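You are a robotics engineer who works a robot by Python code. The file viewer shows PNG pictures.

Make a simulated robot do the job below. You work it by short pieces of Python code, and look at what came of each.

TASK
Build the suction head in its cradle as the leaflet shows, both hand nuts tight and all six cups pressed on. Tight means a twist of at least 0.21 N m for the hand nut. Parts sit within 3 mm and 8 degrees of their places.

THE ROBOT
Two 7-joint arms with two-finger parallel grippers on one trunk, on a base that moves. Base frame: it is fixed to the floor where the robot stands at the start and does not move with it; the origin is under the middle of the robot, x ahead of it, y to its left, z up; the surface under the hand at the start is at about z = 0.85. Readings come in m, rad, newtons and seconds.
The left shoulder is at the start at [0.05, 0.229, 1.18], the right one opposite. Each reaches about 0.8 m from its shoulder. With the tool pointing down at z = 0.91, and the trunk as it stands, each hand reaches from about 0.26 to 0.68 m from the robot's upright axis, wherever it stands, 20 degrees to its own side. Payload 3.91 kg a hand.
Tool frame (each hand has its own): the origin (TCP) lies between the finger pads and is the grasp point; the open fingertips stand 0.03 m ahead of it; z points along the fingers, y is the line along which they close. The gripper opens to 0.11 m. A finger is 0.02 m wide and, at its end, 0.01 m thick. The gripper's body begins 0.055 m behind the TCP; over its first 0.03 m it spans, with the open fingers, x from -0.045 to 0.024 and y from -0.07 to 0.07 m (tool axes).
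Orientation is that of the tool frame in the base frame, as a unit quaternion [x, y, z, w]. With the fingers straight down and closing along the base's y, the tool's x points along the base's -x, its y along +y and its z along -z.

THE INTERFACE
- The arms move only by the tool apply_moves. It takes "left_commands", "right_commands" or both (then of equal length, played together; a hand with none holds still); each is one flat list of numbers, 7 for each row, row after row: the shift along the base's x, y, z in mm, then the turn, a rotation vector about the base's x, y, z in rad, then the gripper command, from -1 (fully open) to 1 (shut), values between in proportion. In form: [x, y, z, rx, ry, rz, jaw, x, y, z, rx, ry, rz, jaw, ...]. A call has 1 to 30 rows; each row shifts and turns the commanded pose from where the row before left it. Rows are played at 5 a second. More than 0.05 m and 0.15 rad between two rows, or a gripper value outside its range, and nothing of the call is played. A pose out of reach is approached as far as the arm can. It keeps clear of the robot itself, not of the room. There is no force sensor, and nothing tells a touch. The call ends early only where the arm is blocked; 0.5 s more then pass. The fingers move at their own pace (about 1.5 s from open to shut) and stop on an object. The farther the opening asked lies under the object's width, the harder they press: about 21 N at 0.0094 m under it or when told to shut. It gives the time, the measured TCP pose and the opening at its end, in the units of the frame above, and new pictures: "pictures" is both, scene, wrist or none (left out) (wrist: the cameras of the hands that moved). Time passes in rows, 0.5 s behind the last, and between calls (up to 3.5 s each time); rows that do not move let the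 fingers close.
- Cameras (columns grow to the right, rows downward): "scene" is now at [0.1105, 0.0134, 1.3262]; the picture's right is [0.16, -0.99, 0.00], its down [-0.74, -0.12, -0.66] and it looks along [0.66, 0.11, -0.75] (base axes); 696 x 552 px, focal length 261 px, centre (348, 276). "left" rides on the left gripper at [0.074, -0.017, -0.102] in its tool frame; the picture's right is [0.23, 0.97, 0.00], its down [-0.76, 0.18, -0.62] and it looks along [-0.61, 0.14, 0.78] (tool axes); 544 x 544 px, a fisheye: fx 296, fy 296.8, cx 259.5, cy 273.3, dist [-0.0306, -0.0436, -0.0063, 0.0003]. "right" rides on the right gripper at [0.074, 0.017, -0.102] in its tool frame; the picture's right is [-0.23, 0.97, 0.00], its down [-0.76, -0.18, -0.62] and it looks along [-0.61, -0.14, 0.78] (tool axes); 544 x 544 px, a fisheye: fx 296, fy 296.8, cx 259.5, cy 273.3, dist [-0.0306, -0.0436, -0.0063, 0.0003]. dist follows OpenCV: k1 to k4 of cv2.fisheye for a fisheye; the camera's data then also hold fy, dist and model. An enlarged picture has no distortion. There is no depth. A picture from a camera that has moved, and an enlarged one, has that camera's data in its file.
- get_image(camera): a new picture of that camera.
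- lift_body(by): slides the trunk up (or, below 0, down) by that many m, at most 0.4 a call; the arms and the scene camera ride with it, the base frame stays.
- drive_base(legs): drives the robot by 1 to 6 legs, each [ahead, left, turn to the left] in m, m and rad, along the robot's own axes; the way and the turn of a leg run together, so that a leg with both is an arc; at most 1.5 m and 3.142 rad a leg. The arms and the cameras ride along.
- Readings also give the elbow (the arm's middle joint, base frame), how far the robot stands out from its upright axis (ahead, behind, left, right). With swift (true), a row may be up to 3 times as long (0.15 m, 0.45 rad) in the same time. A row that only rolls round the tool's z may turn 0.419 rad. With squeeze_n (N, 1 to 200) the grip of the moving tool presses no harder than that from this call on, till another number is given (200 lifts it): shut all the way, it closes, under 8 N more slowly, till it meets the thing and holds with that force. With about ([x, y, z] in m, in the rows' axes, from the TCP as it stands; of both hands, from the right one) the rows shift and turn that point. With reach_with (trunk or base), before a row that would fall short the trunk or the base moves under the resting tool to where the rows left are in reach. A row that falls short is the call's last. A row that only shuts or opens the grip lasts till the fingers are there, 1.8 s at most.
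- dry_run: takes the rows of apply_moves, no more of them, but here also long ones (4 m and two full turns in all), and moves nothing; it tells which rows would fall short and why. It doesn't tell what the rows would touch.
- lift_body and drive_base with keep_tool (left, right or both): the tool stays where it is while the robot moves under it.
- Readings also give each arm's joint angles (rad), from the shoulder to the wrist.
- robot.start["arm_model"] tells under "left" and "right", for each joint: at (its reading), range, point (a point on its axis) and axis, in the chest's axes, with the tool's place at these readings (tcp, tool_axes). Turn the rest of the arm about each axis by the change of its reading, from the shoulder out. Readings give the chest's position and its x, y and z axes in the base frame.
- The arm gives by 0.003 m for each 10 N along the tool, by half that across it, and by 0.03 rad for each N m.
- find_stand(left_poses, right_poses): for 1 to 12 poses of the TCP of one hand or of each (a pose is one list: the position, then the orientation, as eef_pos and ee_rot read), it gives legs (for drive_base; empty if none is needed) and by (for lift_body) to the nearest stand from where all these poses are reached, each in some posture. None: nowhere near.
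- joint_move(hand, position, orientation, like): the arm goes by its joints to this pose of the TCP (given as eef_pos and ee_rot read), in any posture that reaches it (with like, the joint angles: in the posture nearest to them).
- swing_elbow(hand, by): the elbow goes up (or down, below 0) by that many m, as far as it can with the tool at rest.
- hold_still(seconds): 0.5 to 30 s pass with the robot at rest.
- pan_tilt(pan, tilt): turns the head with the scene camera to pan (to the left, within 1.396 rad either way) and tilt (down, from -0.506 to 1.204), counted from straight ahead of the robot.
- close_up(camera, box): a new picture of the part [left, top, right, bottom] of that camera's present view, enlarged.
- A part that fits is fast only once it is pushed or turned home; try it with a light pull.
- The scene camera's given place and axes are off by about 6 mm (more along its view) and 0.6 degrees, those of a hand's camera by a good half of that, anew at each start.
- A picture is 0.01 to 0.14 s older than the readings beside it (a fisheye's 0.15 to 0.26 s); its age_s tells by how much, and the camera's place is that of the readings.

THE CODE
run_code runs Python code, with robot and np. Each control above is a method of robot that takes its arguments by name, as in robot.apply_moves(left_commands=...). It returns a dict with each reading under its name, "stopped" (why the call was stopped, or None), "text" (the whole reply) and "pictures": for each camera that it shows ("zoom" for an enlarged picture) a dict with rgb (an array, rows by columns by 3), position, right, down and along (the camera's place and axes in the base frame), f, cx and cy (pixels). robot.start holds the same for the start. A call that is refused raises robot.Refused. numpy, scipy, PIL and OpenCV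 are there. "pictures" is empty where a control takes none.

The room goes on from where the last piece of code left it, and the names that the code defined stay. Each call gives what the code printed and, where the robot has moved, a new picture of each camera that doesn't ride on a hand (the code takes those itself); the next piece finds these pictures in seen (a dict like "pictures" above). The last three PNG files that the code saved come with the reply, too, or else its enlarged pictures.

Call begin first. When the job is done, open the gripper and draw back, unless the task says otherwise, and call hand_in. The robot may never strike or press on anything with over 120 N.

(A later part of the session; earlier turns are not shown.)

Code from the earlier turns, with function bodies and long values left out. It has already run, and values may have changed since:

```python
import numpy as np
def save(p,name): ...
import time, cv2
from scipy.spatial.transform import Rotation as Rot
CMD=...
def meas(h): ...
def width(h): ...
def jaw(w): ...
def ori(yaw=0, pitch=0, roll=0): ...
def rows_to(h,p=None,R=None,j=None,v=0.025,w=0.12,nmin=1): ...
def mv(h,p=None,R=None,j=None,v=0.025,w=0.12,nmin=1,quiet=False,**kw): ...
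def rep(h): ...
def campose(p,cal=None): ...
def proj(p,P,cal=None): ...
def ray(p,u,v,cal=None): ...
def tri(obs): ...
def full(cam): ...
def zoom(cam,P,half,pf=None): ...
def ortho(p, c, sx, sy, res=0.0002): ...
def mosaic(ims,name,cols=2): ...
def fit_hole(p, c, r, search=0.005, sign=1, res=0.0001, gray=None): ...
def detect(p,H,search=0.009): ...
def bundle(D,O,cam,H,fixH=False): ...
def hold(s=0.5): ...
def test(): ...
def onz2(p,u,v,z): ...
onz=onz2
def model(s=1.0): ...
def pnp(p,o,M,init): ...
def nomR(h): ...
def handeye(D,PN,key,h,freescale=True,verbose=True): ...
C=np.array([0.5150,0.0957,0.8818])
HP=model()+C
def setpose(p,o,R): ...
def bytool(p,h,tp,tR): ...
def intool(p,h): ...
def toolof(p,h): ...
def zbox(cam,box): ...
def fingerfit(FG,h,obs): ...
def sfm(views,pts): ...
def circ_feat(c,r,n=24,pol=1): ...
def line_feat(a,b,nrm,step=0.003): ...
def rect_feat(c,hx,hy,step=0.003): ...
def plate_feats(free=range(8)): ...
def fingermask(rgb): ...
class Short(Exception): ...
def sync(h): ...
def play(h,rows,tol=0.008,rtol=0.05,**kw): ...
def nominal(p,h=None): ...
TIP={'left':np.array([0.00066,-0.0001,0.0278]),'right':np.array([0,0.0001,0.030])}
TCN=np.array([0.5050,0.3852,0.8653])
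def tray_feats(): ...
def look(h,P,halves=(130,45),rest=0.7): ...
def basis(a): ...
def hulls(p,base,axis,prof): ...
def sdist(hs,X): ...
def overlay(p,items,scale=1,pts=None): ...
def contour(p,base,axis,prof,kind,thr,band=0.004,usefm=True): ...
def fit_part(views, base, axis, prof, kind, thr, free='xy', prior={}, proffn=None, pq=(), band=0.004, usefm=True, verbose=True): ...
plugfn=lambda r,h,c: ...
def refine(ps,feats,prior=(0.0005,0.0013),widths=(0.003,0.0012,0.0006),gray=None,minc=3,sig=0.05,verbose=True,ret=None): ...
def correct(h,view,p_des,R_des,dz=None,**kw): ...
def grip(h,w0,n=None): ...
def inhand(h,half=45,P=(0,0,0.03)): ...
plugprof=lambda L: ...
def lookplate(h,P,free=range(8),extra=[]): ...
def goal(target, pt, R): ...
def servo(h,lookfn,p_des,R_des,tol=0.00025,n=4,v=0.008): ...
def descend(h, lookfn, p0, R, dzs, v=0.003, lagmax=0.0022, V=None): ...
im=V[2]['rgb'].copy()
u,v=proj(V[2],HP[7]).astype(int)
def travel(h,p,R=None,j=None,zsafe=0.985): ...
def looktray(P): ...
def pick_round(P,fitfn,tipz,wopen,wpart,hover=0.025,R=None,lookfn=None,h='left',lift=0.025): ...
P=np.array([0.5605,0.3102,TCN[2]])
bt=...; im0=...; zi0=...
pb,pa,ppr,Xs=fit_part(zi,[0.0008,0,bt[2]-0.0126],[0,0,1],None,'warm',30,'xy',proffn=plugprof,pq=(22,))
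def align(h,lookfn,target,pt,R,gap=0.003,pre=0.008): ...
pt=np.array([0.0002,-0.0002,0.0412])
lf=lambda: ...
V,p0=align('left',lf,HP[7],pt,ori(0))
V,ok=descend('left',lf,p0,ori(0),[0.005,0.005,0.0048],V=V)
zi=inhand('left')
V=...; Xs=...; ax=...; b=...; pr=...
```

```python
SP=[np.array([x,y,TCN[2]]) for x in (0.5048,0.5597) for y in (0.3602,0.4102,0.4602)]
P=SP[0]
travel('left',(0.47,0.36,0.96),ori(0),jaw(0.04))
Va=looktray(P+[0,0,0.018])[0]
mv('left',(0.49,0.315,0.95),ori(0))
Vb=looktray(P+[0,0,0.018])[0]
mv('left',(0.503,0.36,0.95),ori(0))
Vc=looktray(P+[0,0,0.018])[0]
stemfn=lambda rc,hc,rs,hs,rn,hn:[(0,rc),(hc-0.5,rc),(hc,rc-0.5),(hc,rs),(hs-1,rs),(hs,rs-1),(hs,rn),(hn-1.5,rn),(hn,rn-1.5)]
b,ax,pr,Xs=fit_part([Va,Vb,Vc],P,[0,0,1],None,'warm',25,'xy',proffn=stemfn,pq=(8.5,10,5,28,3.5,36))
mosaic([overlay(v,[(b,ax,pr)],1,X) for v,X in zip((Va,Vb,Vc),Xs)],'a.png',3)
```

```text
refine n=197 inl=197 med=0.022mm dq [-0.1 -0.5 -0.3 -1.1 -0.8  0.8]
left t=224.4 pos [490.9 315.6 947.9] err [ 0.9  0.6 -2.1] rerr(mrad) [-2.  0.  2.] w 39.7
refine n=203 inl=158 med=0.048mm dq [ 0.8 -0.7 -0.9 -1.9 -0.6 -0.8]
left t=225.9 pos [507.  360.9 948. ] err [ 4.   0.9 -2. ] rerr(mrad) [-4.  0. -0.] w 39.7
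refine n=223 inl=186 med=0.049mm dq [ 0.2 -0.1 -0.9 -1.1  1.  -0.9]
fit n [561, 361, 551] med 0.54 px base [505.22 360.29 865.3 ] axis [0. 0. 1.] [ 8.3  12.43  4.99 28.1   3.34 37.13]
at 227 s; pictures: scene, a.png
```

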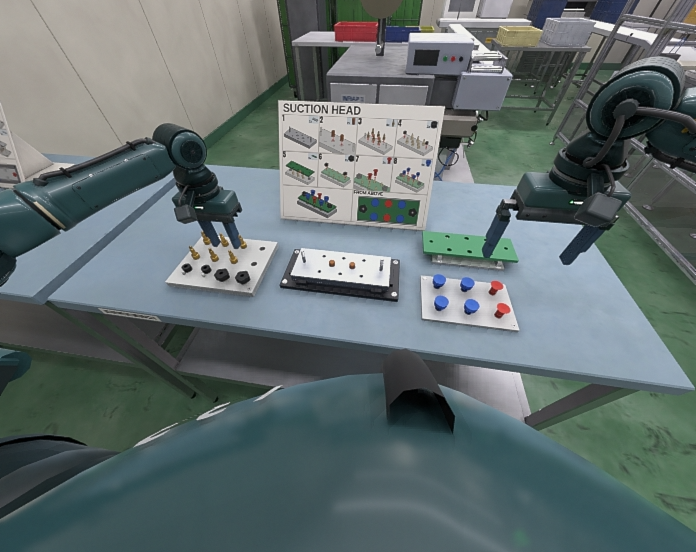

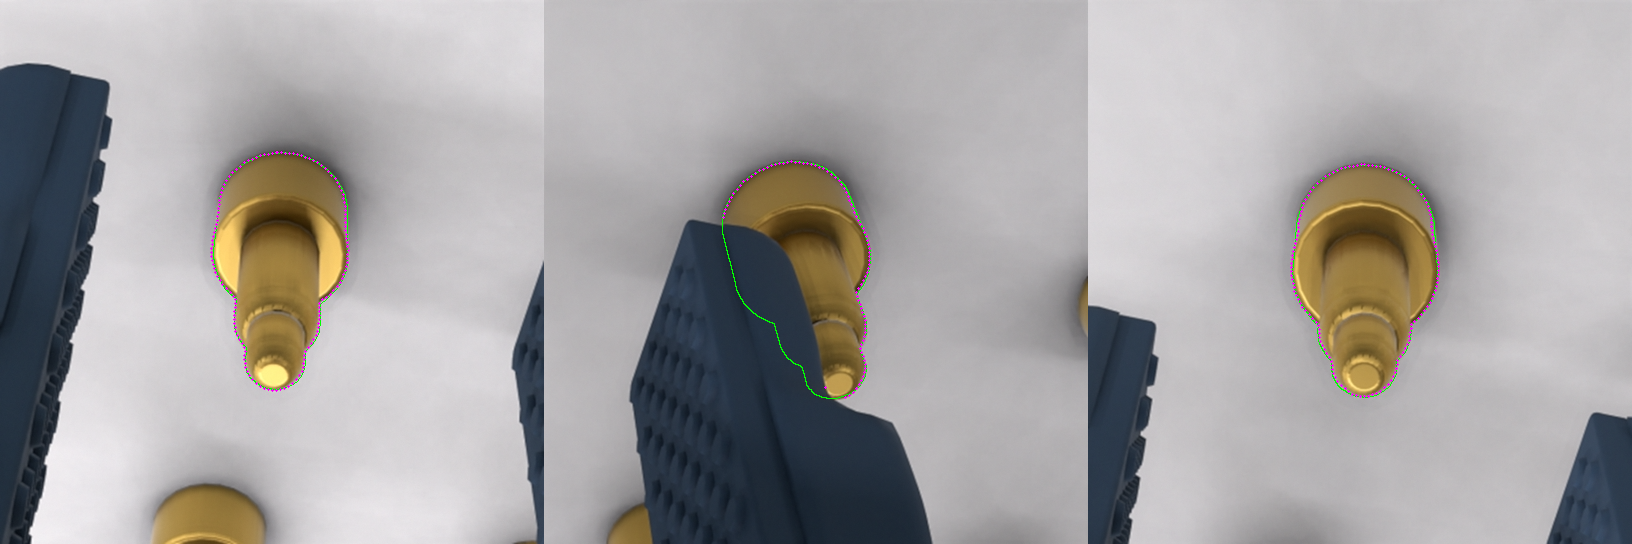

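```python
STEM=stemfn(8.3,12.2,5.0,28.1,3.35,37.1)
def stemfit(P): return lambda v:fit_part(v,P,[0,0,1],STEM,'warm',25,'xyab',prior={'a':1,'b':1})
def pick_round(P,fitfn,tipz,wopen,wpart,hover=0.025,R=None,lookfn=None,h='left',lift=0.025,aim=0.0,n=None):
    R=R or ori(0); lookfn=lookfn or looktray
    tip=TIP[h]; P=np.array(P,float); A=P+[0,0,aim]
    off=CMD[h]['p']-meas(h)[0]
    travel(h,goal([P[0],P[1],tipz+hover],tip,R)+off,R,jaw(wopen))
    V=lookfn(A); b=fitfn(V[0])[0]
    correct(h,V[0],goal([b[0],b[1],tipz+0.003],tip,R),R,v=0.008)
    V=lookfn(A); b=fitfn(V[0])[0]
    correct(h,V[0],goal([b[0],b[1],tipz],tip,R),R,v=0.004)
    for i in range(4):
        V=lookfn(A); f=fitfn(V[0]); b=f[0]; tp,tR=toolof(V[0],h); bt=tR.inv().apply(b-tp)
        print('part base in tool',np.round(bt*1000,2),'tip z',round((tp+tR.apply(tip))[2]*1000,2))
        if (abs(bt[1]-tip[1])<0.0005 and abs(bt[0]-tip[0])<0.001) or i==3: break
        correct(h,V[0],goal([b[0],b[1],tipz],tip,R),R,v=0.004)
    grip(h,wpart,n)
    zi0=inhand(h,55,(0,0,0.02))
    mv(h,CMD[h]['p']+[0,0,lift],v=0.005,quiet=True)
    return bt,overlay(V[0],[f[:3]],1,f[3][0]),zi0
P=SP[0]
bt,im0,zi0=pick_round(P,stemfit(P),TCN[2]+0.002,0.034,0.0166,hover=0.04,aim=0.018)
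travel('left',(HP[3][0]-0.002,HP[3][1],0.965),ori(0)); hold(0.7)
zi=inhand('left',55,(0,0,0.02))
f0=fit_part(zi0,bt,[0,0,-1],STEM,'warm',25,'xyab')
f=fit_part(zi,bt,[0,0,-1],STEM,'warm',25,'xyab')
mosaic([im0,overlay(zi0,[f0[:3]],1,f0[3][0]),overlay(zi,[f[:3]],1,f[3][0]),zoom('scene',meas('left')[0]-[0,0,0.025],25)],'a.png',2)
```

```text
refine n=215 inl=171 med=0.045mm dq [ 0.2  0.4 -1.   0.2 -0.2 -0.4]
fit n [625] med 0.50 px base [505.12 360.29 865.3 ] axis [ 0.001 -0.     1.   ] []
  tool [502.24 358.49 933.56] corr [  3.54   1.9  -35.46] [ 0.9 -0.5  0.2]
refine n=188 inl=179 med=0.065mm dq [ 0.4 -0.3 -0.4 -0.3  0.7  0.3]
fit n [829] med 0.68 px base [505.14 360.26 865.3 ] axis [ 0.002 -0.002  1.   ] []
  tool [506.57 361.22 897.93] corr [-0.77 -0.87 -2.83] [ 1.5 -0.4  0.7]
refine n=186 inl=181 med=0.055mm dq [ 0.7  0.3 -0.6  0.4  0.7 -0.8]
fit n [852] med 0.62 px base [505.11 360.23 865.3 ] axis [ 0.005 -0.001  1.   ] []
part base in tool [ 0.55  0.13 30.12] tip z 867.62
left t=235.8 pos [505.3 360.4 897. ] err [ 1.5 -0.  -1.9] rerr(mrad) [-4.4  0.9  1.1] w 15.8
fit n [483] med 0.46 px base [ 0.54 -0.04 30.12] axis [-0.005  0.002 -1.   ] []
fit n [376] med 1.42 px base [ 0.51 -0.13 30.12] axis [-0.013  0.034 -0.999] []
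at 243 s; pictures: scene, a.png
```

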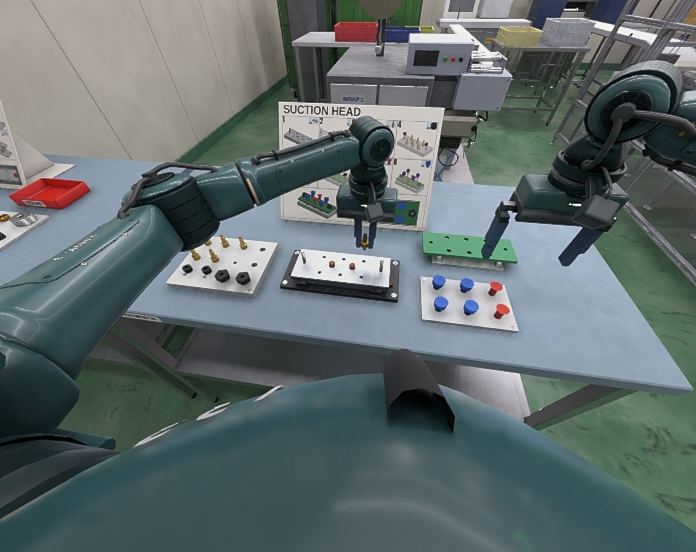

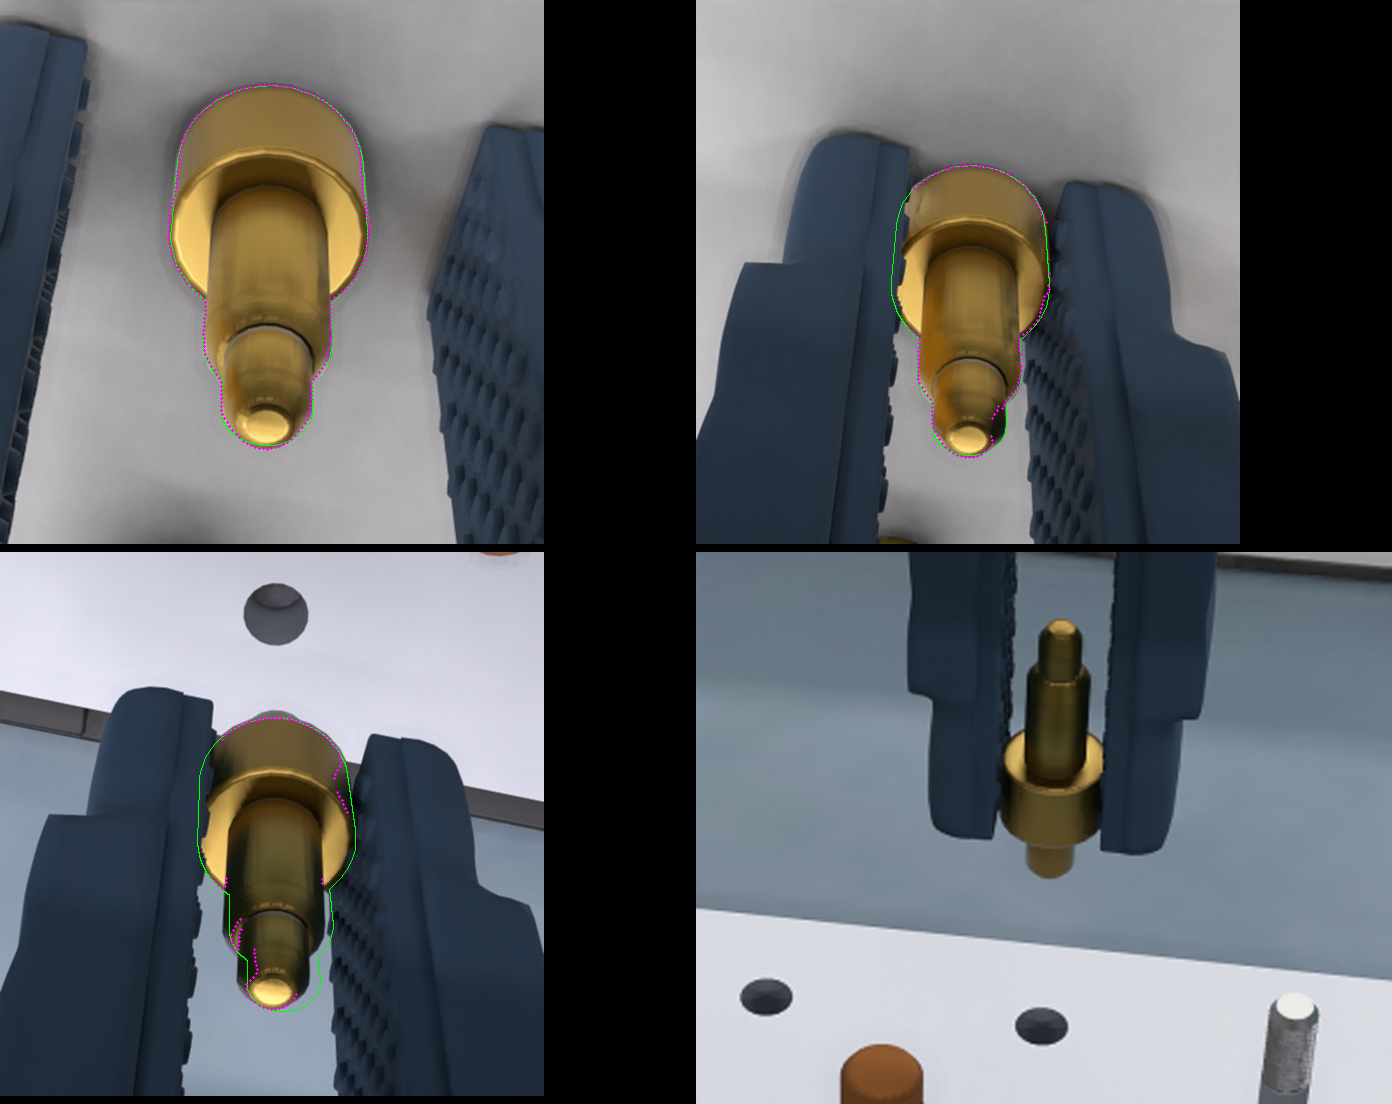

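```python
def lookplate(h,P,free=range(8),extra=[]):
    V=look(h,P,((P,60),(P,100),(C+[-0.02,-0.09,0],65),(C+[-0.02,0.09,0],65)))
    return refine(V,plate_feats(free)+extra)
FREE=[0,1,2,3,4,5]
def place_stem(j,f0):
    b,ax=f0[0],f0[1]; pt=b-ax*0.012
    lf=lambda:lookplate('left',HP[j],FREE)
    V,p0=align('left',lf,HP[j],pt,ori(0)); hov=V[0]
    V,ok=descend('left',lf,p0,ori(0),[0.005,0.005,0.005],V=V)
    zi=inhand('left',55,(0,0,0.02))
    return ok,hov,overlay(zi,[f0[:3]])
ok,hov,im=place_stem(3,f0)
mosaic([hov,im,zoom('scene',HP[3]+[0,0,0.01],25)],'a.png',2)
```

```text
refine n=427 inl=382 med=0.034mm dq [-0.   1.1 -0.  -0.8  0.4  1.4]
  tool [539.96  47.94 961.6 ] corr [  0.64  -0.18 -29.68] [ 1.5 -0.2 -1.2]
refine n=429 inl=322 med=0.071mm dq [ 0.1  0.9  0.2  0.2  0.3 -0. ]
  tool [540.54  48.27 931.83] corr [ 0.06 -0.51 -4.91] [ 0.4 -0.4 -0.7]
refine n=409 inl=296 med=0.071mm dq [ 0.1  0.1 -0.5 -0.1  1.1 -0.1]
  tool [540.13  48.19 927.21] corr [ 0.47 -0.43 -0.29] [ 1.5 -2.  -0.1]
refine n=412 inl=289 med=0.078mm dq [ 0.1  0.8  0.1  1.1  0.6 -0.3]
  tool [540.25  47.06 927.13] corr [ 0.35  0.7  -0.21] [ 0.2 -0.4  0.1]
refine n=407 inl=299 med=0.081mm dq [ 0.2  1.2 -0.5  1.1  0.8  0.9]
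  tool [541.13  48.31 926.94] corr [-0.53 -0.55 -0.03] [ 0.5 -1.2 -0.5]
refine n=418 inl=296 med=0.072mm dq [-0.4  0.5 -0.   0.9  1.2 -0.1]
  end [-0.72  0.48  0.03] [ 0.4 -1.2 -0.2]
refine n=376 inl=244 med=0.115mm dq [-0.5  1.  -0.3  1.6  1.4 -0.7]
  down to [540.19  47.12 921.17] err [-0.41 -0.64 -0.74] [0.1 1.8 0.4] w 0.0158
refine n=353 inl=251 med=0.072mm dq [0.1 0.8 0.2 0.4 1.  0.4]
  down to [540.14  48.34 917.06] err [-0.45  0.58  0.14] [-0.9  1.5  0.2] w 0.0158
refine n=327 inl=234 med=0.076mm dq [ 0.1  0.7 -0.9 -0.4  0.9 -0.5]
  down to [540.3   47.28 912.25] err [-0.3  -0.48  0.34] [-1.9  1.4 -0.3] w 0.0158
at 255 s; pictures: scene, a.png
```

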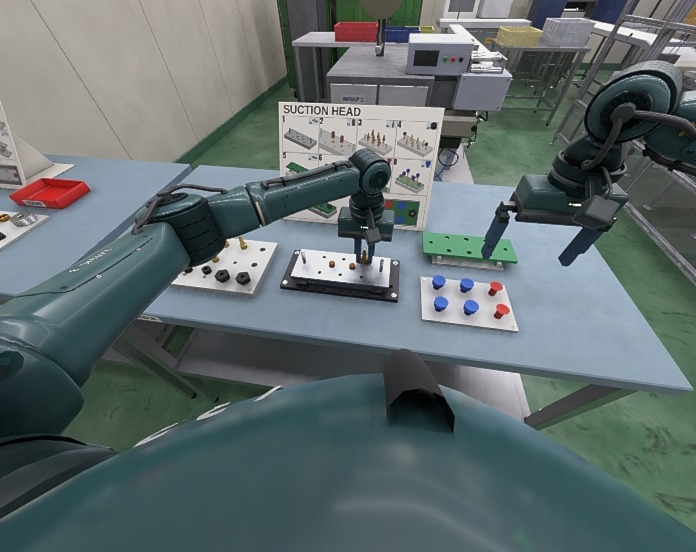

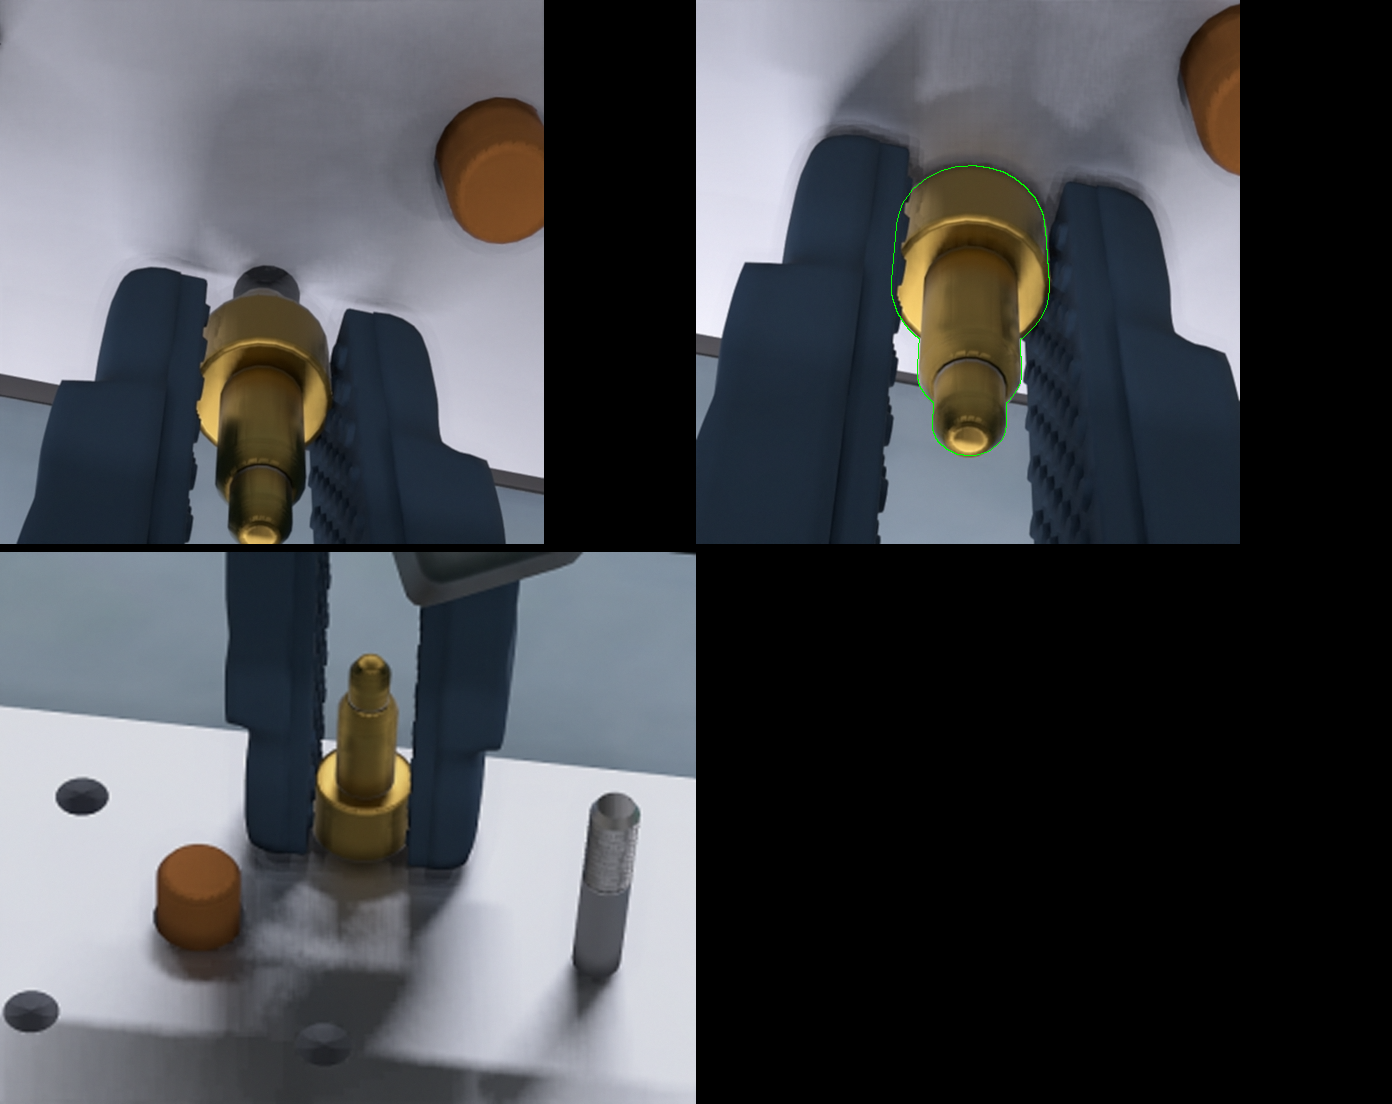

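```python
import io,contextlib
@contextlib.contextmanager
def quiet(keep=('down to','LAG','ok ','end ','part base','STOPPED','NOTE','left t','right t')):
    s=io.StringIO()
    try:
        with contextlib.redirect_stdout(s): yield
    finally:
        for l in s.getvalue().split('\n'):
            if any(k in l for k in keep): print(l)
def servo(h,lookfn,p_des,R_des,tol=0.00032,n=6,v=0.008):
    for i in range(n+1):
        V=lookfn(); tp,tR=toolof(V[0],h); e=p_des-tp; er=(R_des*tR.inv()).as_rotvec()
        if np.linalg.norm(e[:2])<tol and abs(e[2])<0.001 and np.linalg.norm(er)<0.009:
            print('  ok ',np.round(e*1000,2),np.round(er*1000,1)); return V
        if i==n: break
        g=1.0 if np.linalg.norm(e)>0.002 else 0.6
        mv(h,CMD[h]['p']+g*e,Rot.from_rotvec(er*(0.7 if np.linalg.norm(er)>0.004 else 0))*CMD[h]['R'],v=v,quiet=True)
    print('  end ',np.round(e*1000,2),np.round(er*1000,1)); return V
def descend(h,lookfn,p0,R,dzs,v=0.003,lagmax=0.0022,V=None,g=0.5):
    p=np.array(p0,float); e=np.zeros(3)
    if V is not None: e=p-toolof(V[0],h)[0]
    for dz in dzs:
        p=p-[0,0,dz]; d=g*np.clip(e,-0.001,0.001); d[2]=(e[2] if V is not None else 0)-dz; V=None
        mv(h,CMD[h]['p']+d,v=v,quiet=True)
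        W=lookfn(); tp,tR=toolof(W[0],h); e=p-tp
        print('  down to',np.round(tp*1000,2),'err',np.round(-e*1000,2),np.round((tR*R.inv()).as_rotvec()*1000,1),'w',width(h))
        if -e[2]>lagmax: print('  LAG'); return W,False
    return W,True
def tipblob(z,f0):
    u,v=proj(z,f0[0]+f0[1]*0.0371); a=z['rgb'].astype(float); Y,X=np.mgrid[:544,:544]
    s=(a[...,0]+a[...,1]-a[...,2]*1.2)*(np.hypot(X-u,Y-v)<35); m=s>0.75*s.max()
    return np.round([X[m].mean()-u,Y[m].mean()-v],1)
def release(h,w,up=0.04):
    mv(h,j=jaw(w),quiet=True); hold(0.5); mv(h,CMD[h]['p']+[0,0,up],v=0.008,quiet=True)
def do_stem(i,j):
    P=SP[i]
    with quiet():
        bt,im0,zi0=pick_round(P,stemfit(P),TCN[2]+0.002,0.034,0.0166,hover=0.04,aim=0.018)
        travel('left',(HP[j][0]-0.002,HP[j][1],0.975),ori(0)); hold(0.7)
    zi=inhand('left',55,(0,0,0.02))
    f0=fit_part(zi0,bt,[0,0,-1],STEM,'warm',25,'xyab')
    t0_,t1_=tipblob(zi0,f0),tipblob(zi,f0); print('tip blob',t0_,t1_)
    if np.linalg.norm(t0_-t1_)>9 or np.linalg.norm(f0[1][:2])>0.025 or not 0.015<width('left')<0.0168:
        return False,[overlay(zi0,[f0[:3]]),overlay(zi,[f0[:3]])]
    with quiet(): ok,hov,im=place_stem(j,f0)
    if ok: release('left',0.03); FREE.remove(j)
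    return ok,[hov,im]
release('left',0.03); FREE.remove(3)
ims=[]
for i,j in ((1,4),(2,5)):
    ok,im=do_stem(i,j); ims+=im
    if not ok: break
mosaic(ims,'a.png',2); save(zoom('scene',C+[0,0,0.01],45),'b.png')
```

```text
part base in tool [ 0.57 -1.04 30.11] tip z 867.61
part base in tool [ 0.69 -0.   30.05] tip z 867.55
left t=270.3 pos [506.9 410.9 896.3] err [ 2.4  0.3 -2.2] rerr(mrad) [-5.3  5.8  1. ] w 15.6
fit n [512] med 0.48 px base [ 0.85 -0.   30.05] axis [-0.005 -0.003 -1.   ] []
tip blob [-1.2  9.1] [-1.1  6.6]
  ok  [ 0.07 -0.29 -0.48] [ 3.2  0.3 -0. ]
  down to [541.74  96.32 922.33] err [0.83 0.65 0.48] [-3.9 -0.4 -0.3] w 0.0156
  down to [540.62  96.18 916.95] err [-0.29  0.51  0.1 ] [-3.2 -0.4 -0.1] w 0.0156
  down to [540.79  95.92 911.71] err [-0.12  0.25 -0.14] [-3.7 -0.6 -0.2] w 0.0156
part base in tool [ 0.89 -0.51 30.  ] tip z 867.5
left t=300.2 pos [505.8 460.3 895.3] err [ 0.7 -0.8 -3.4] rerr(mrad) [-1.   2.4  3.4] w 15.6
fit n [508] med 0.61 px base [ 0.92 -0.09 30.  ] axis [-0.008  0.007 -1.   ] []
tip blob [-0.2  9.1] [-2.7  8.3]
  end  [-0.67  0.72 -0.53] [-0.2 -1.5  0.2]
  down to [540.73 143.38 922.25] err [-0.29 -0.48  0.45] [-0.1  2.   0.2] w 0.0156
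  down to [541.36 144.33 916.76] err [ 0.34  0.46 -0.05] [-0.2  1.9 -0. ] w 0.0156
  down to [541.42 144.31 912.01] err [0.41 0.44 0.21] [ 0.2  2.1 -0.2] w 0.0156
at 324 s; pictures: scene, a.png, b.png
```

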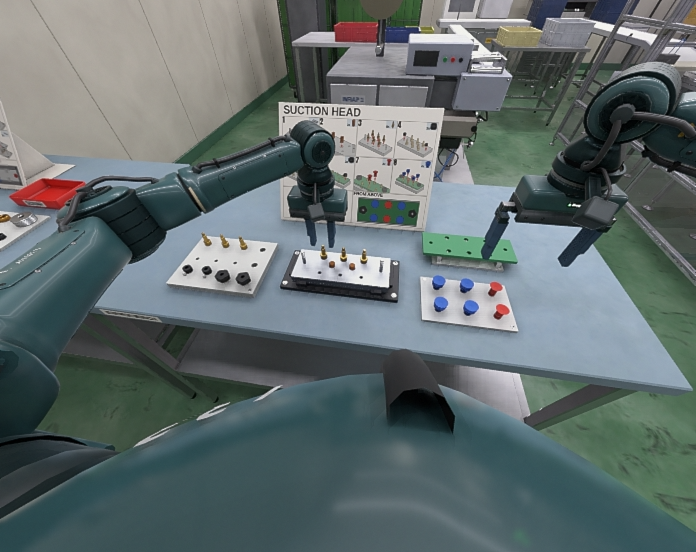

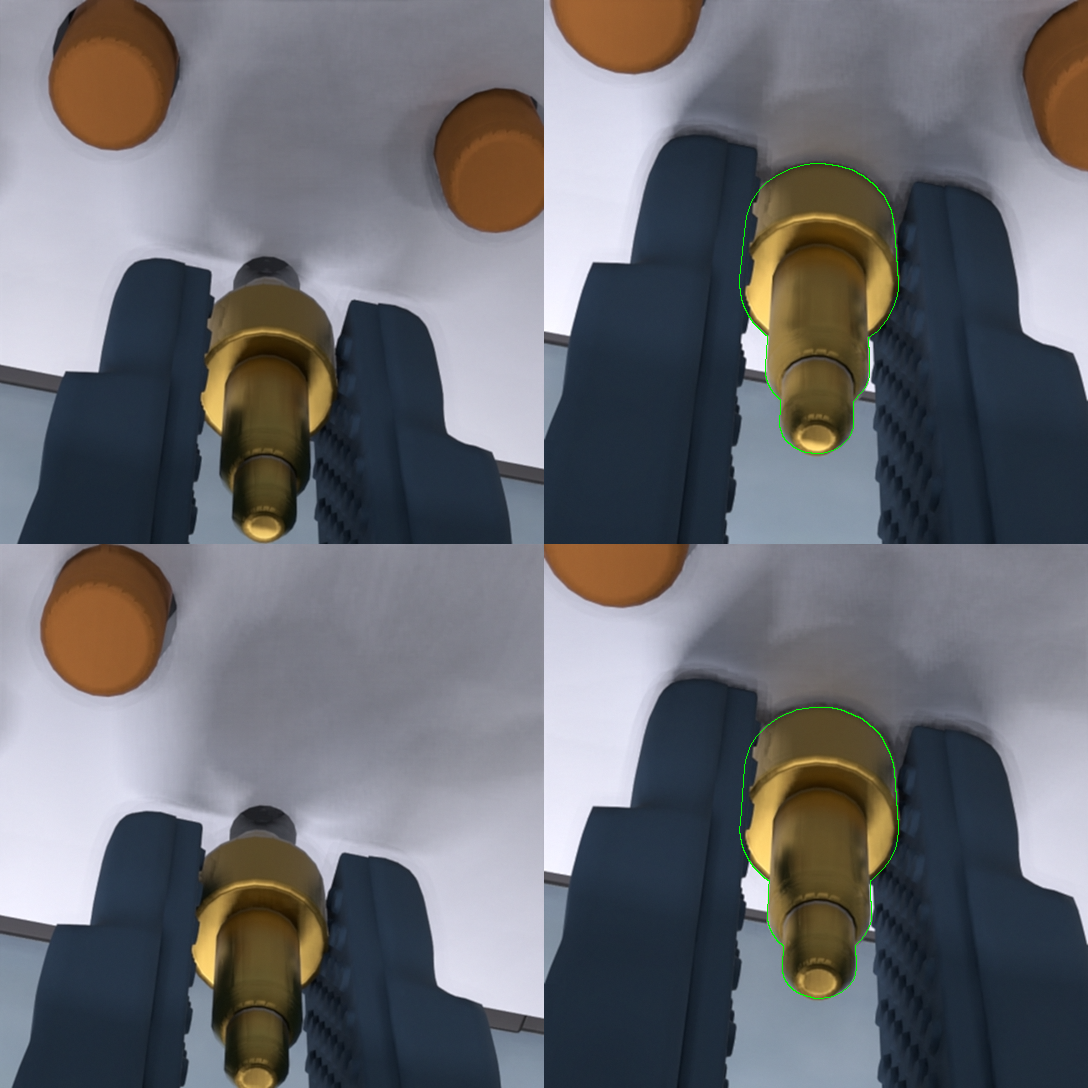

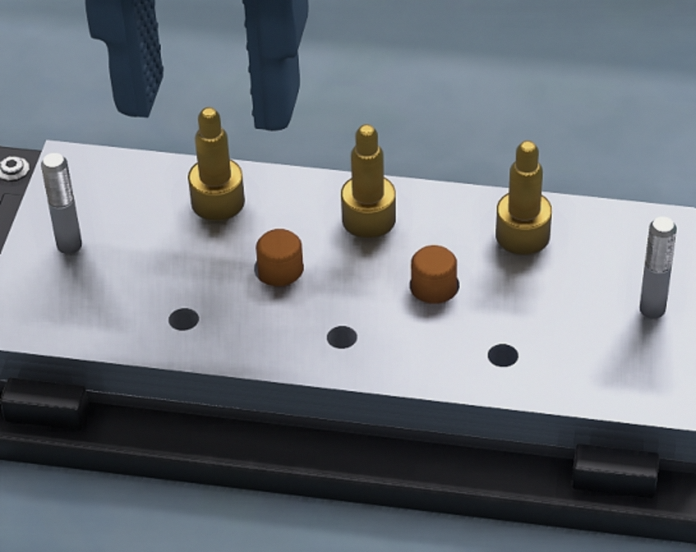

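```python
ims=[]
for i,j in ((3,1),(4,0),(5,2)):
    ok,im=do_stem(i,j); ims+=im
    if not ok: break
mosaic([cv2.resize(i['rgb'] if isinstance(i,dict) else i,(400,400)) for i in ims],'a.png',2); save(zoom('scene',C+[0,0,0.01],45),'b.png')
```

```text
part base in tool [ 0.38 -0.89 29.96] tip z 867.46
part base in tool [ 0.53  0.15 29.95] tip z 867.45
left t=335.7 pos [561.8 360.8 896.2] err [ 2.8  1.3 -2.7] rerr(mrad) [-2.7  4.4  4.3] w 15.5
fit n [493] med 0.60 px base [ 0.56 -0.11 29.95] axis [-0.007  0.007 -1.   ] []
tip blob [-0.   3.9] [-1.1  3.7]
  ok  [ 0.2  -0.12 -0.48] [-1.6 -0.5 -0.9]
  down to [490.48  96.19 921.71] err [-0.17  0.3  -0.03] [1.5 0.7 0.6] w 0.0155
  down to [490.15  95.34 916.97] err [-0.5  -0.55  0.22] [1.6 0.7 0.6] w 0.0155
  down to [490.12  95.23 912.59] err [-0.53 -0.66  0.85] [ 1.9 -0.5  0.8] w 0.0155
part base in tool [ 0.98 -0.44 30.19] tip z 867.68
left t=367.8 pos [560.5 411.7 897.1] err [ 0.2  0.9 -2.4] rerr(mrad) [-2.6  2.9 -2.4] w 15.9
fit n [488] med 0.63 px base [ 0.97 -0.09 30.19] axis [-0.001  0.005 -1.   ] []
tip blob [1.5 6.3] [-0.9  6.1]
  end  [ 0.3   0.81 -0.69] [ 0.6 -1.2  0.6]
  down to [491.35  47.41 921.6 ] err [ 0.37 -0.44 -0.39] [ 0.3  1.4 -0.1] w 0.0159
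  down to [490.54  47.31 916.72] err [-0.44 -0.54 -0.26] [ 1.2 -0.2  0.3] w 0.0159
  down to [490.6   47.38 911.86] err [-0.38 -0.47 -0.12] [ 0.7  0.6 -0.1] w 0.0159
part base in tool [ 0.66  0.01 30.24] tip z 867.74
left t=403.8 pos [561.3 462.  896.1] err [ 1.5  1.5 -3. ] rerr(mrad) [-5.5 -0.9 -2.4] w 15.9
fit n [448] med 1.19 px base [ 0.52 -0.15 30.24] axis [-0.002  0.012 -1.   ] []
tip blob [1.3 5.7] [-1.8  4.8]
  ok  [-0.06  0.3  -0.31] [ 1.  -1.6 -0.4]
  down to [490.62 143.7  922.01] err [ 0.07 -0.29 -0.03] [0.1 1.4 1. ] w 0.0159
  down to [490.23 143.56 917.14] err [-0.32 -0.43  0.11] [-0.   0.6  0.9] w 0.0159
  down to [490.22 143.63 911.99] err [-0.33 -0.36 -0.04] [-0.6  0.5  0.6] w 0.0159
at 422 s; pictures: scene, a.png, b.png
```

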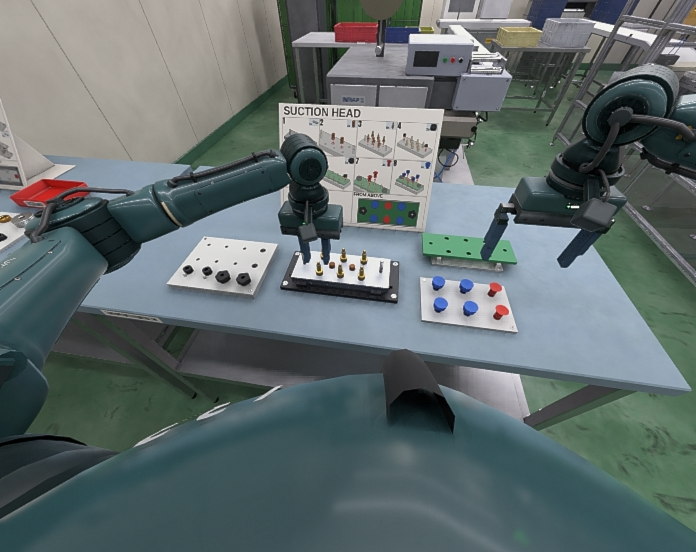

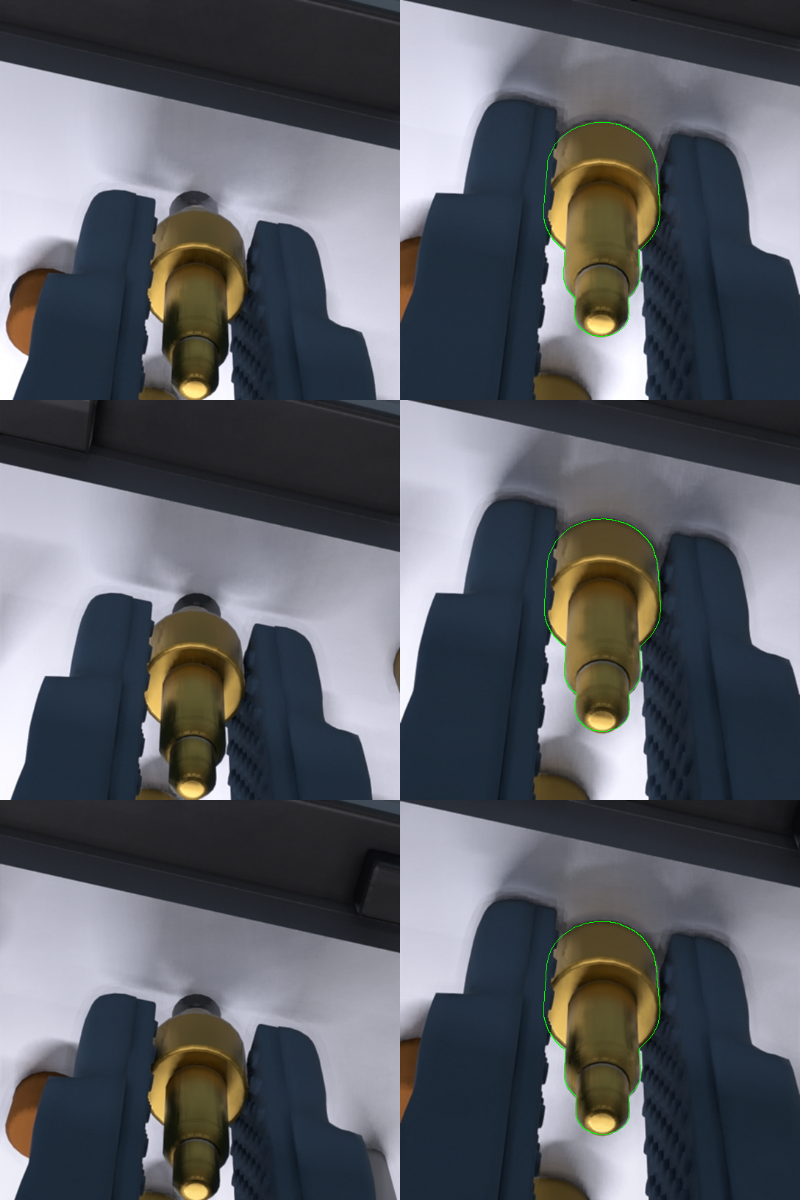

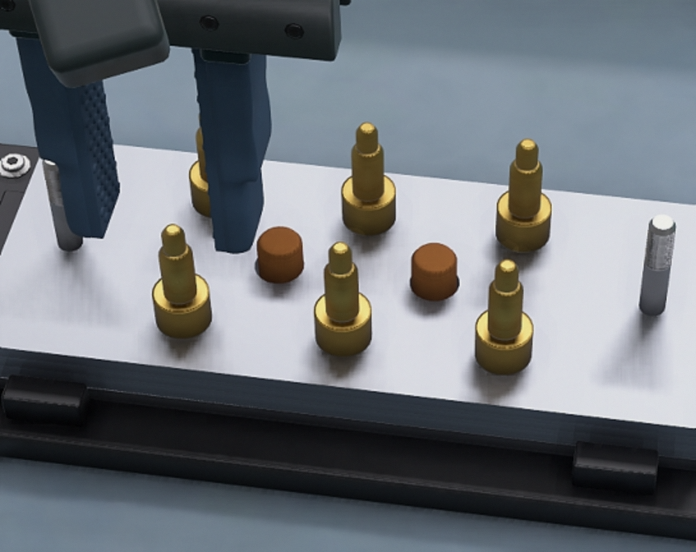

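```python
P=np.array([0.4662,0.4108,TCN[2]])
travel('left',(0.43,0.41,0.95),ori(0),jaw(0.04))
Va=looktray(P+[0,0,0.006])[0]
mv('left',(0.464,0.41,0.925),ori(0))
Vb=looktray(P+[0,0,0.006])[0]
b,ax,pr,Xs=fit_part([Va,Vb],P,[0,0,1],None,'dark',-95,'xy',proffn=lambda r,h:[(0,r),(h,r)],pq=(10,12))
for v in (Va,Vb):
    c,R_,e=fit_hole(v,b+[0,0,pr[1][0]/1000],0.0045,0.002); print(np.round(c*1000,2),R_*1000,e*1000)
mosaic([overlay(v,[(b,ax,pr)],1,X) for v,X in zip((Va,Vb),Xs)],'a.png',2)
```

```text
refine n=194 inl=193 med=0.030mm dq [ 0.4 -0.4 -1.3 -0.6  0.5 -0.6]
left t=427.7 pos [466.1 410.8 922.8] err [ 2.1  0.8 -2.2] rerr(mrad) [-4. -2.  0.] w 39.8
refine n=193 inl=192 med=0.040mm dq [ 0.5 -0.4 -0.4 -0.8  0.7 -0.1]
fit n [548, 0] med 0.40 px base [464.61 410.82 865.3 ] axis [0. 0. 1.] [ 9.75 14.63]
[464.71 410.8  879.93] 4.464218858057365 0.002415740690315005
[466.62 408.58 879.93] 4.267994384262639 0.15562110230918835
at 429 s; pictures: scene, a.png
```

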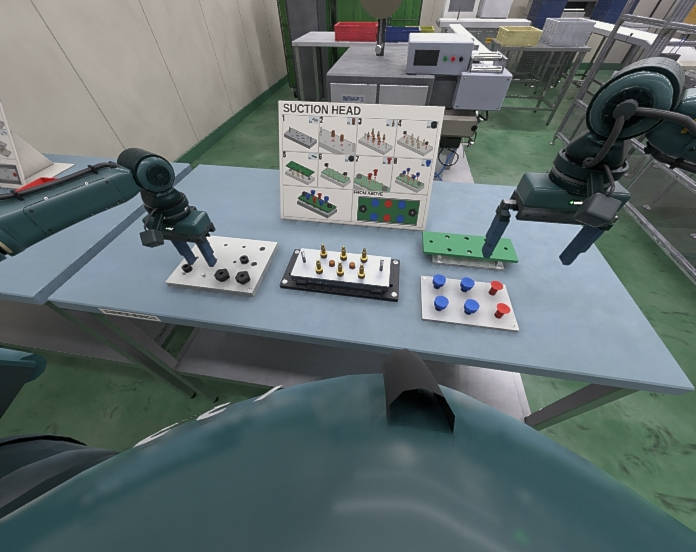

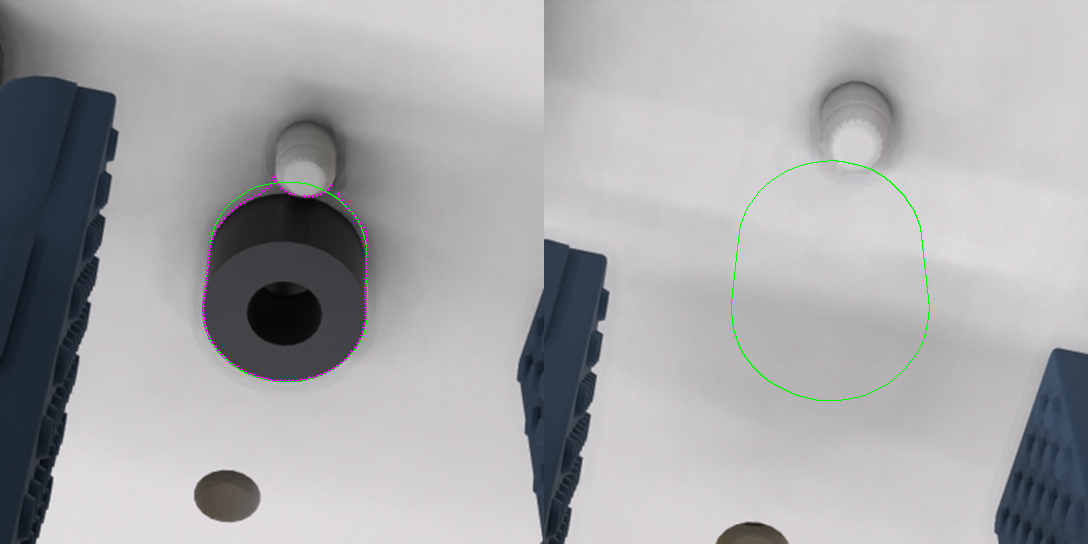

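```python
s1=zoom('scene',TCN,60)
mv('left',(0.464,0.41,0.99),ori(0),v=0.015)
mv('left',(0.47,0.39,1.0),ori(0),j=jaw(0.08))
V=refine(look('left',TCN,(115,)),tray_feats())
mosaic([s1,V],'a.png',2)
```

```text
left t=430.1 pos [464.7 408.8 988.2] err [ 0.7 -1.2 -1.8] rerr(mrad) [-4. -4. -0.] w 39.8
left t=430.9 pos [472.5 390.6 998.7] err [ 2.5  0.6 -1.3] rerr(mrad) [-4. -4.  0.] w 79.9
refine n=187 inl=187 med=0.040mm dq [-0.4 -0.1 -0.1  0.5  0.9 -0.4]
at 432 s; pictures: scene, a.png
```

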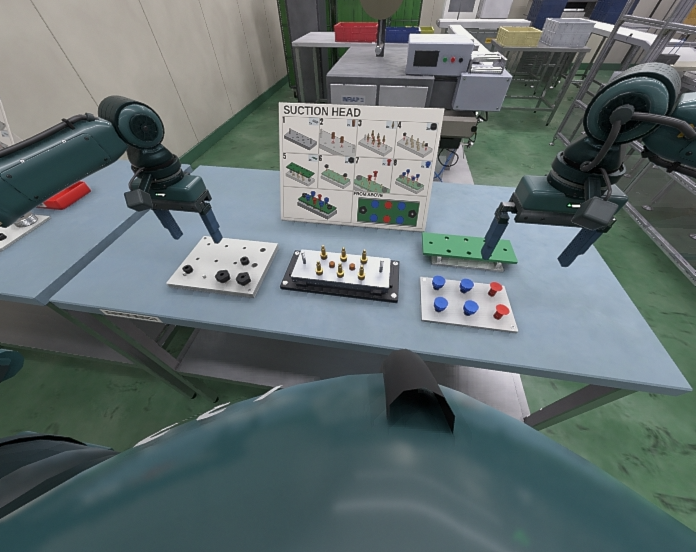

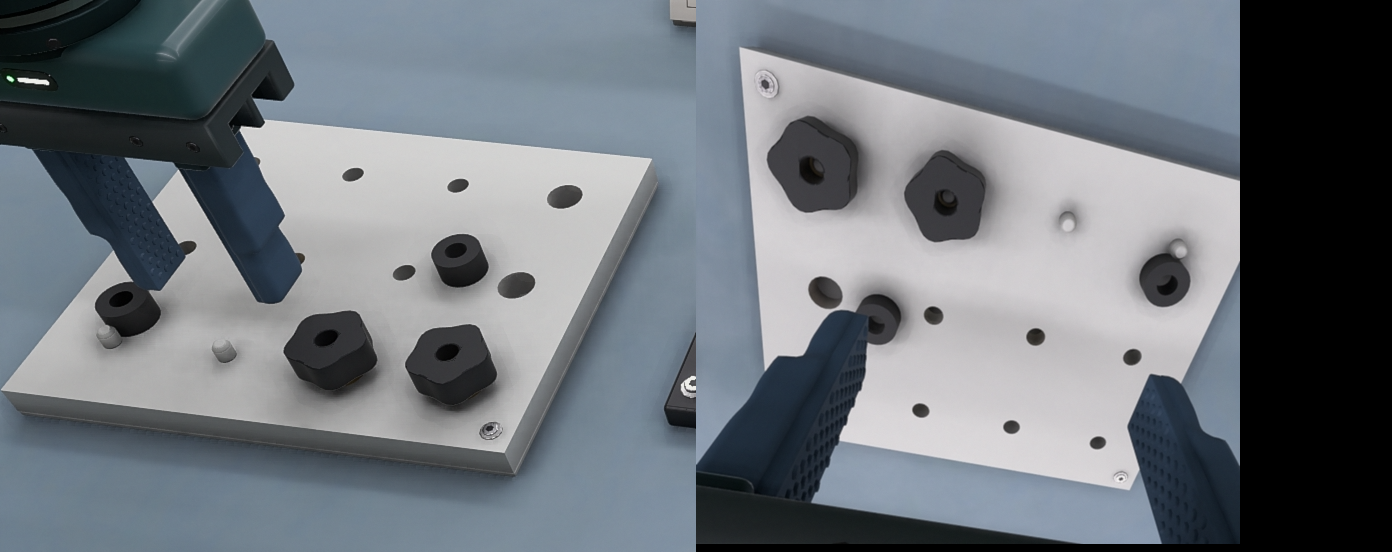

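```python
P=onz(V,878-696,324,TCN[2]+0.012); P[2]=TCN[2]; print(P)
mv('left',(P[0]-0.04,P[1],0.95),ori(0),jaw(0.04))
Va=looktray(P+[0,0,0.006])[0]
mv('left',(P[0]+0.02,P[1],0.94),ori(0))
Vb=looktray(P+[0,0,0.006])[0]
ob=[]
for v in (Va,Vb):
    c,R_,e=fit_hole(v,P+[0,0,0.012],0.0045,0.004); print(np.round(c*1000,2),R_*1000,e*1000); ob.append((v,*proj(v,c)))
    c,R_,e=fit_hole(v,c,0.0098,0.001); print(' outer',np.round(c*1000,2),R_*1000,e*1000)
print(tri(ob))
b,ax,pr,Xs=fit_part([Va,Vb],P,[0,0,1],None,'dark',-80,'xy',proffn=lambda r,h:[(0,r),(h,r)],pq=(10,12))
mosaic([overlay(v,[(b,ax,pr)],1,X) for v,X in zip((Va,Vb),Xs)],'a.png',2)
```

```text
[0.50920313 0.33692682 0.8653    ]
left t=432.7 pos [471.1 335.6 947.7] err [ 1.9 -1.3 -2.3] rerr(mrad) [-4. -2.  0.] w 39.6
refine n=195 inl=189 med=0.008mm dq [-0.1  0.5 -0.8 -0.   0.5 -1.2]
left t=434.4 pos [530.  335.3 938.7] err [ 0.8 -1.6 -1.3] rerr(mrad) [-6. -2. -2.] w 39.6
refine n=221 inl=220 med=0.031mm dq [ 0.2  0.6 -1.  -0.4  1.4 -2.2]
[509.9  335.29 877.3 ] 4.533223555141727 0.0013857088515695894
 outer [509.86 335.3  877.3 ] 9.952546061237094 0.025121795305020813
[509.02 341.12 877.3 ] 4.36500624294336 0.20981251602723391
 outer [508.02 340.54 877.3 ] 9.465314903884252 0.2844195463752513
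(array([0.50639127, 0.33752975, 0.88378757]), [np.float64(2.79), np.float64(2.79)])
fit n [524, 564] med 0.54 px base [509.97 335.46 865.3 ] axis [0. 0. 1.] [ 9.93 11.7 ]
at 435 s; pictures: scene, a.png
```

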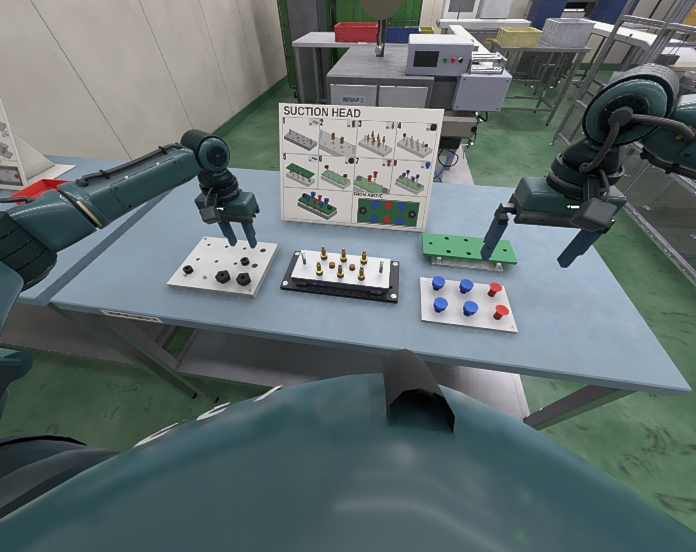

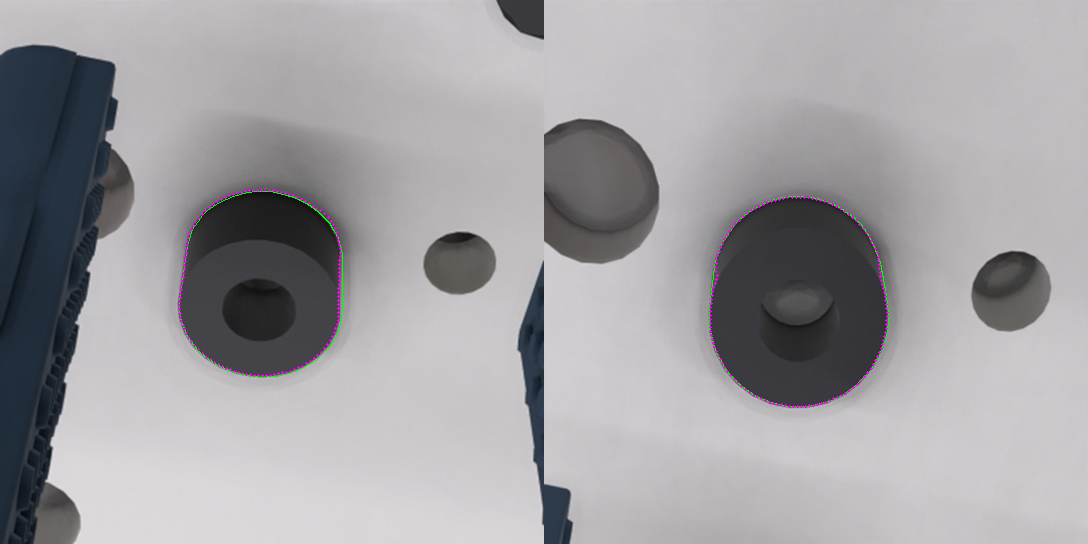

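```python
SPC=[(0,9.97),(11.9,9.97)]
def spfit(P):
    def f(v):
        r=fit_part(v,P,[0,0,1],SPC,'dark',-75,'xy')
        assert len(r[3][0])>200, 'part not seen'
        return r
    return f
P=b.copy()
with quiet(): bt,im0,zi0=pick_round(P,spfit(P),TCN[2]+0.002,0.038,0.020,hover=0.025,aim=0.006)
STUD=[C+[0,-0.09,0.035],C+[0,0.09,0.035]]
travel('left',(STUD[0][0]-0.002,STUD[0][1],0.985),ori(0)); hold(0.7)
zi=inhand('left',55,(0,0,0.02))
f0=fit_part(zi0,bt,[0,0,-1],SPC,'dark',-75,'xy')
f=fit_part(zi,bt,[0,0,-1],SPC,'dark',-75,'xy')
for z in (zi0,zi):
    c,R_,e=fit_hole(z,bt-[0,0,0.012],0.0045,0.002); print(np.round(c*1000,2),R_*1000,e*1000)
V=lookplate('left',STUD[0],[])
STP=[(0,4),(33.8,4),(35.3,2.9)]
mosaic([im0,overlay(zi0,[f0[:3]],1,f0[3][0]),overlay(zi,[f[:3]],1,f[3][0]),overlay(V[0],[(STUD[0]-[0,0,0.035],[0,0,1],STP)])],'a.png',2)
```

```text
part base in tool [ 0.28  0.73 30.52] tip z 868.02
part base in tool [ 0.23  0.69 29.74] tip z 867.24
part base in tool [ 1.19 -0.42 29.62] tip z 867.12
left t=446.4 pos [511.4 336.2 895.6] err [ 2.  -1.1 -2.3] rerr(mrad) [-2.3 -3.7 -4.4] w 18.8
fit n [309] med 0.29 px base [ 1.22  0.   29.62] axis [ 0.  0. -1.] []
fit n [324] med 0.87 px base [ 1.06 -0.08 29.62] axis [ 0.  0. -1.] []
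[ 1.16 -0.   17.62] 4.53990730578517 0.0186374082685834
[ 1.16 -0.   17.62] 4.532480230758401 0.0011560804240261292
refine n=217 inl=214 med=0.035mm dq [-0.5  1.2 -0.1  1.2  0.2  0.9]
at 454 s; pictures: scene, a.png
```

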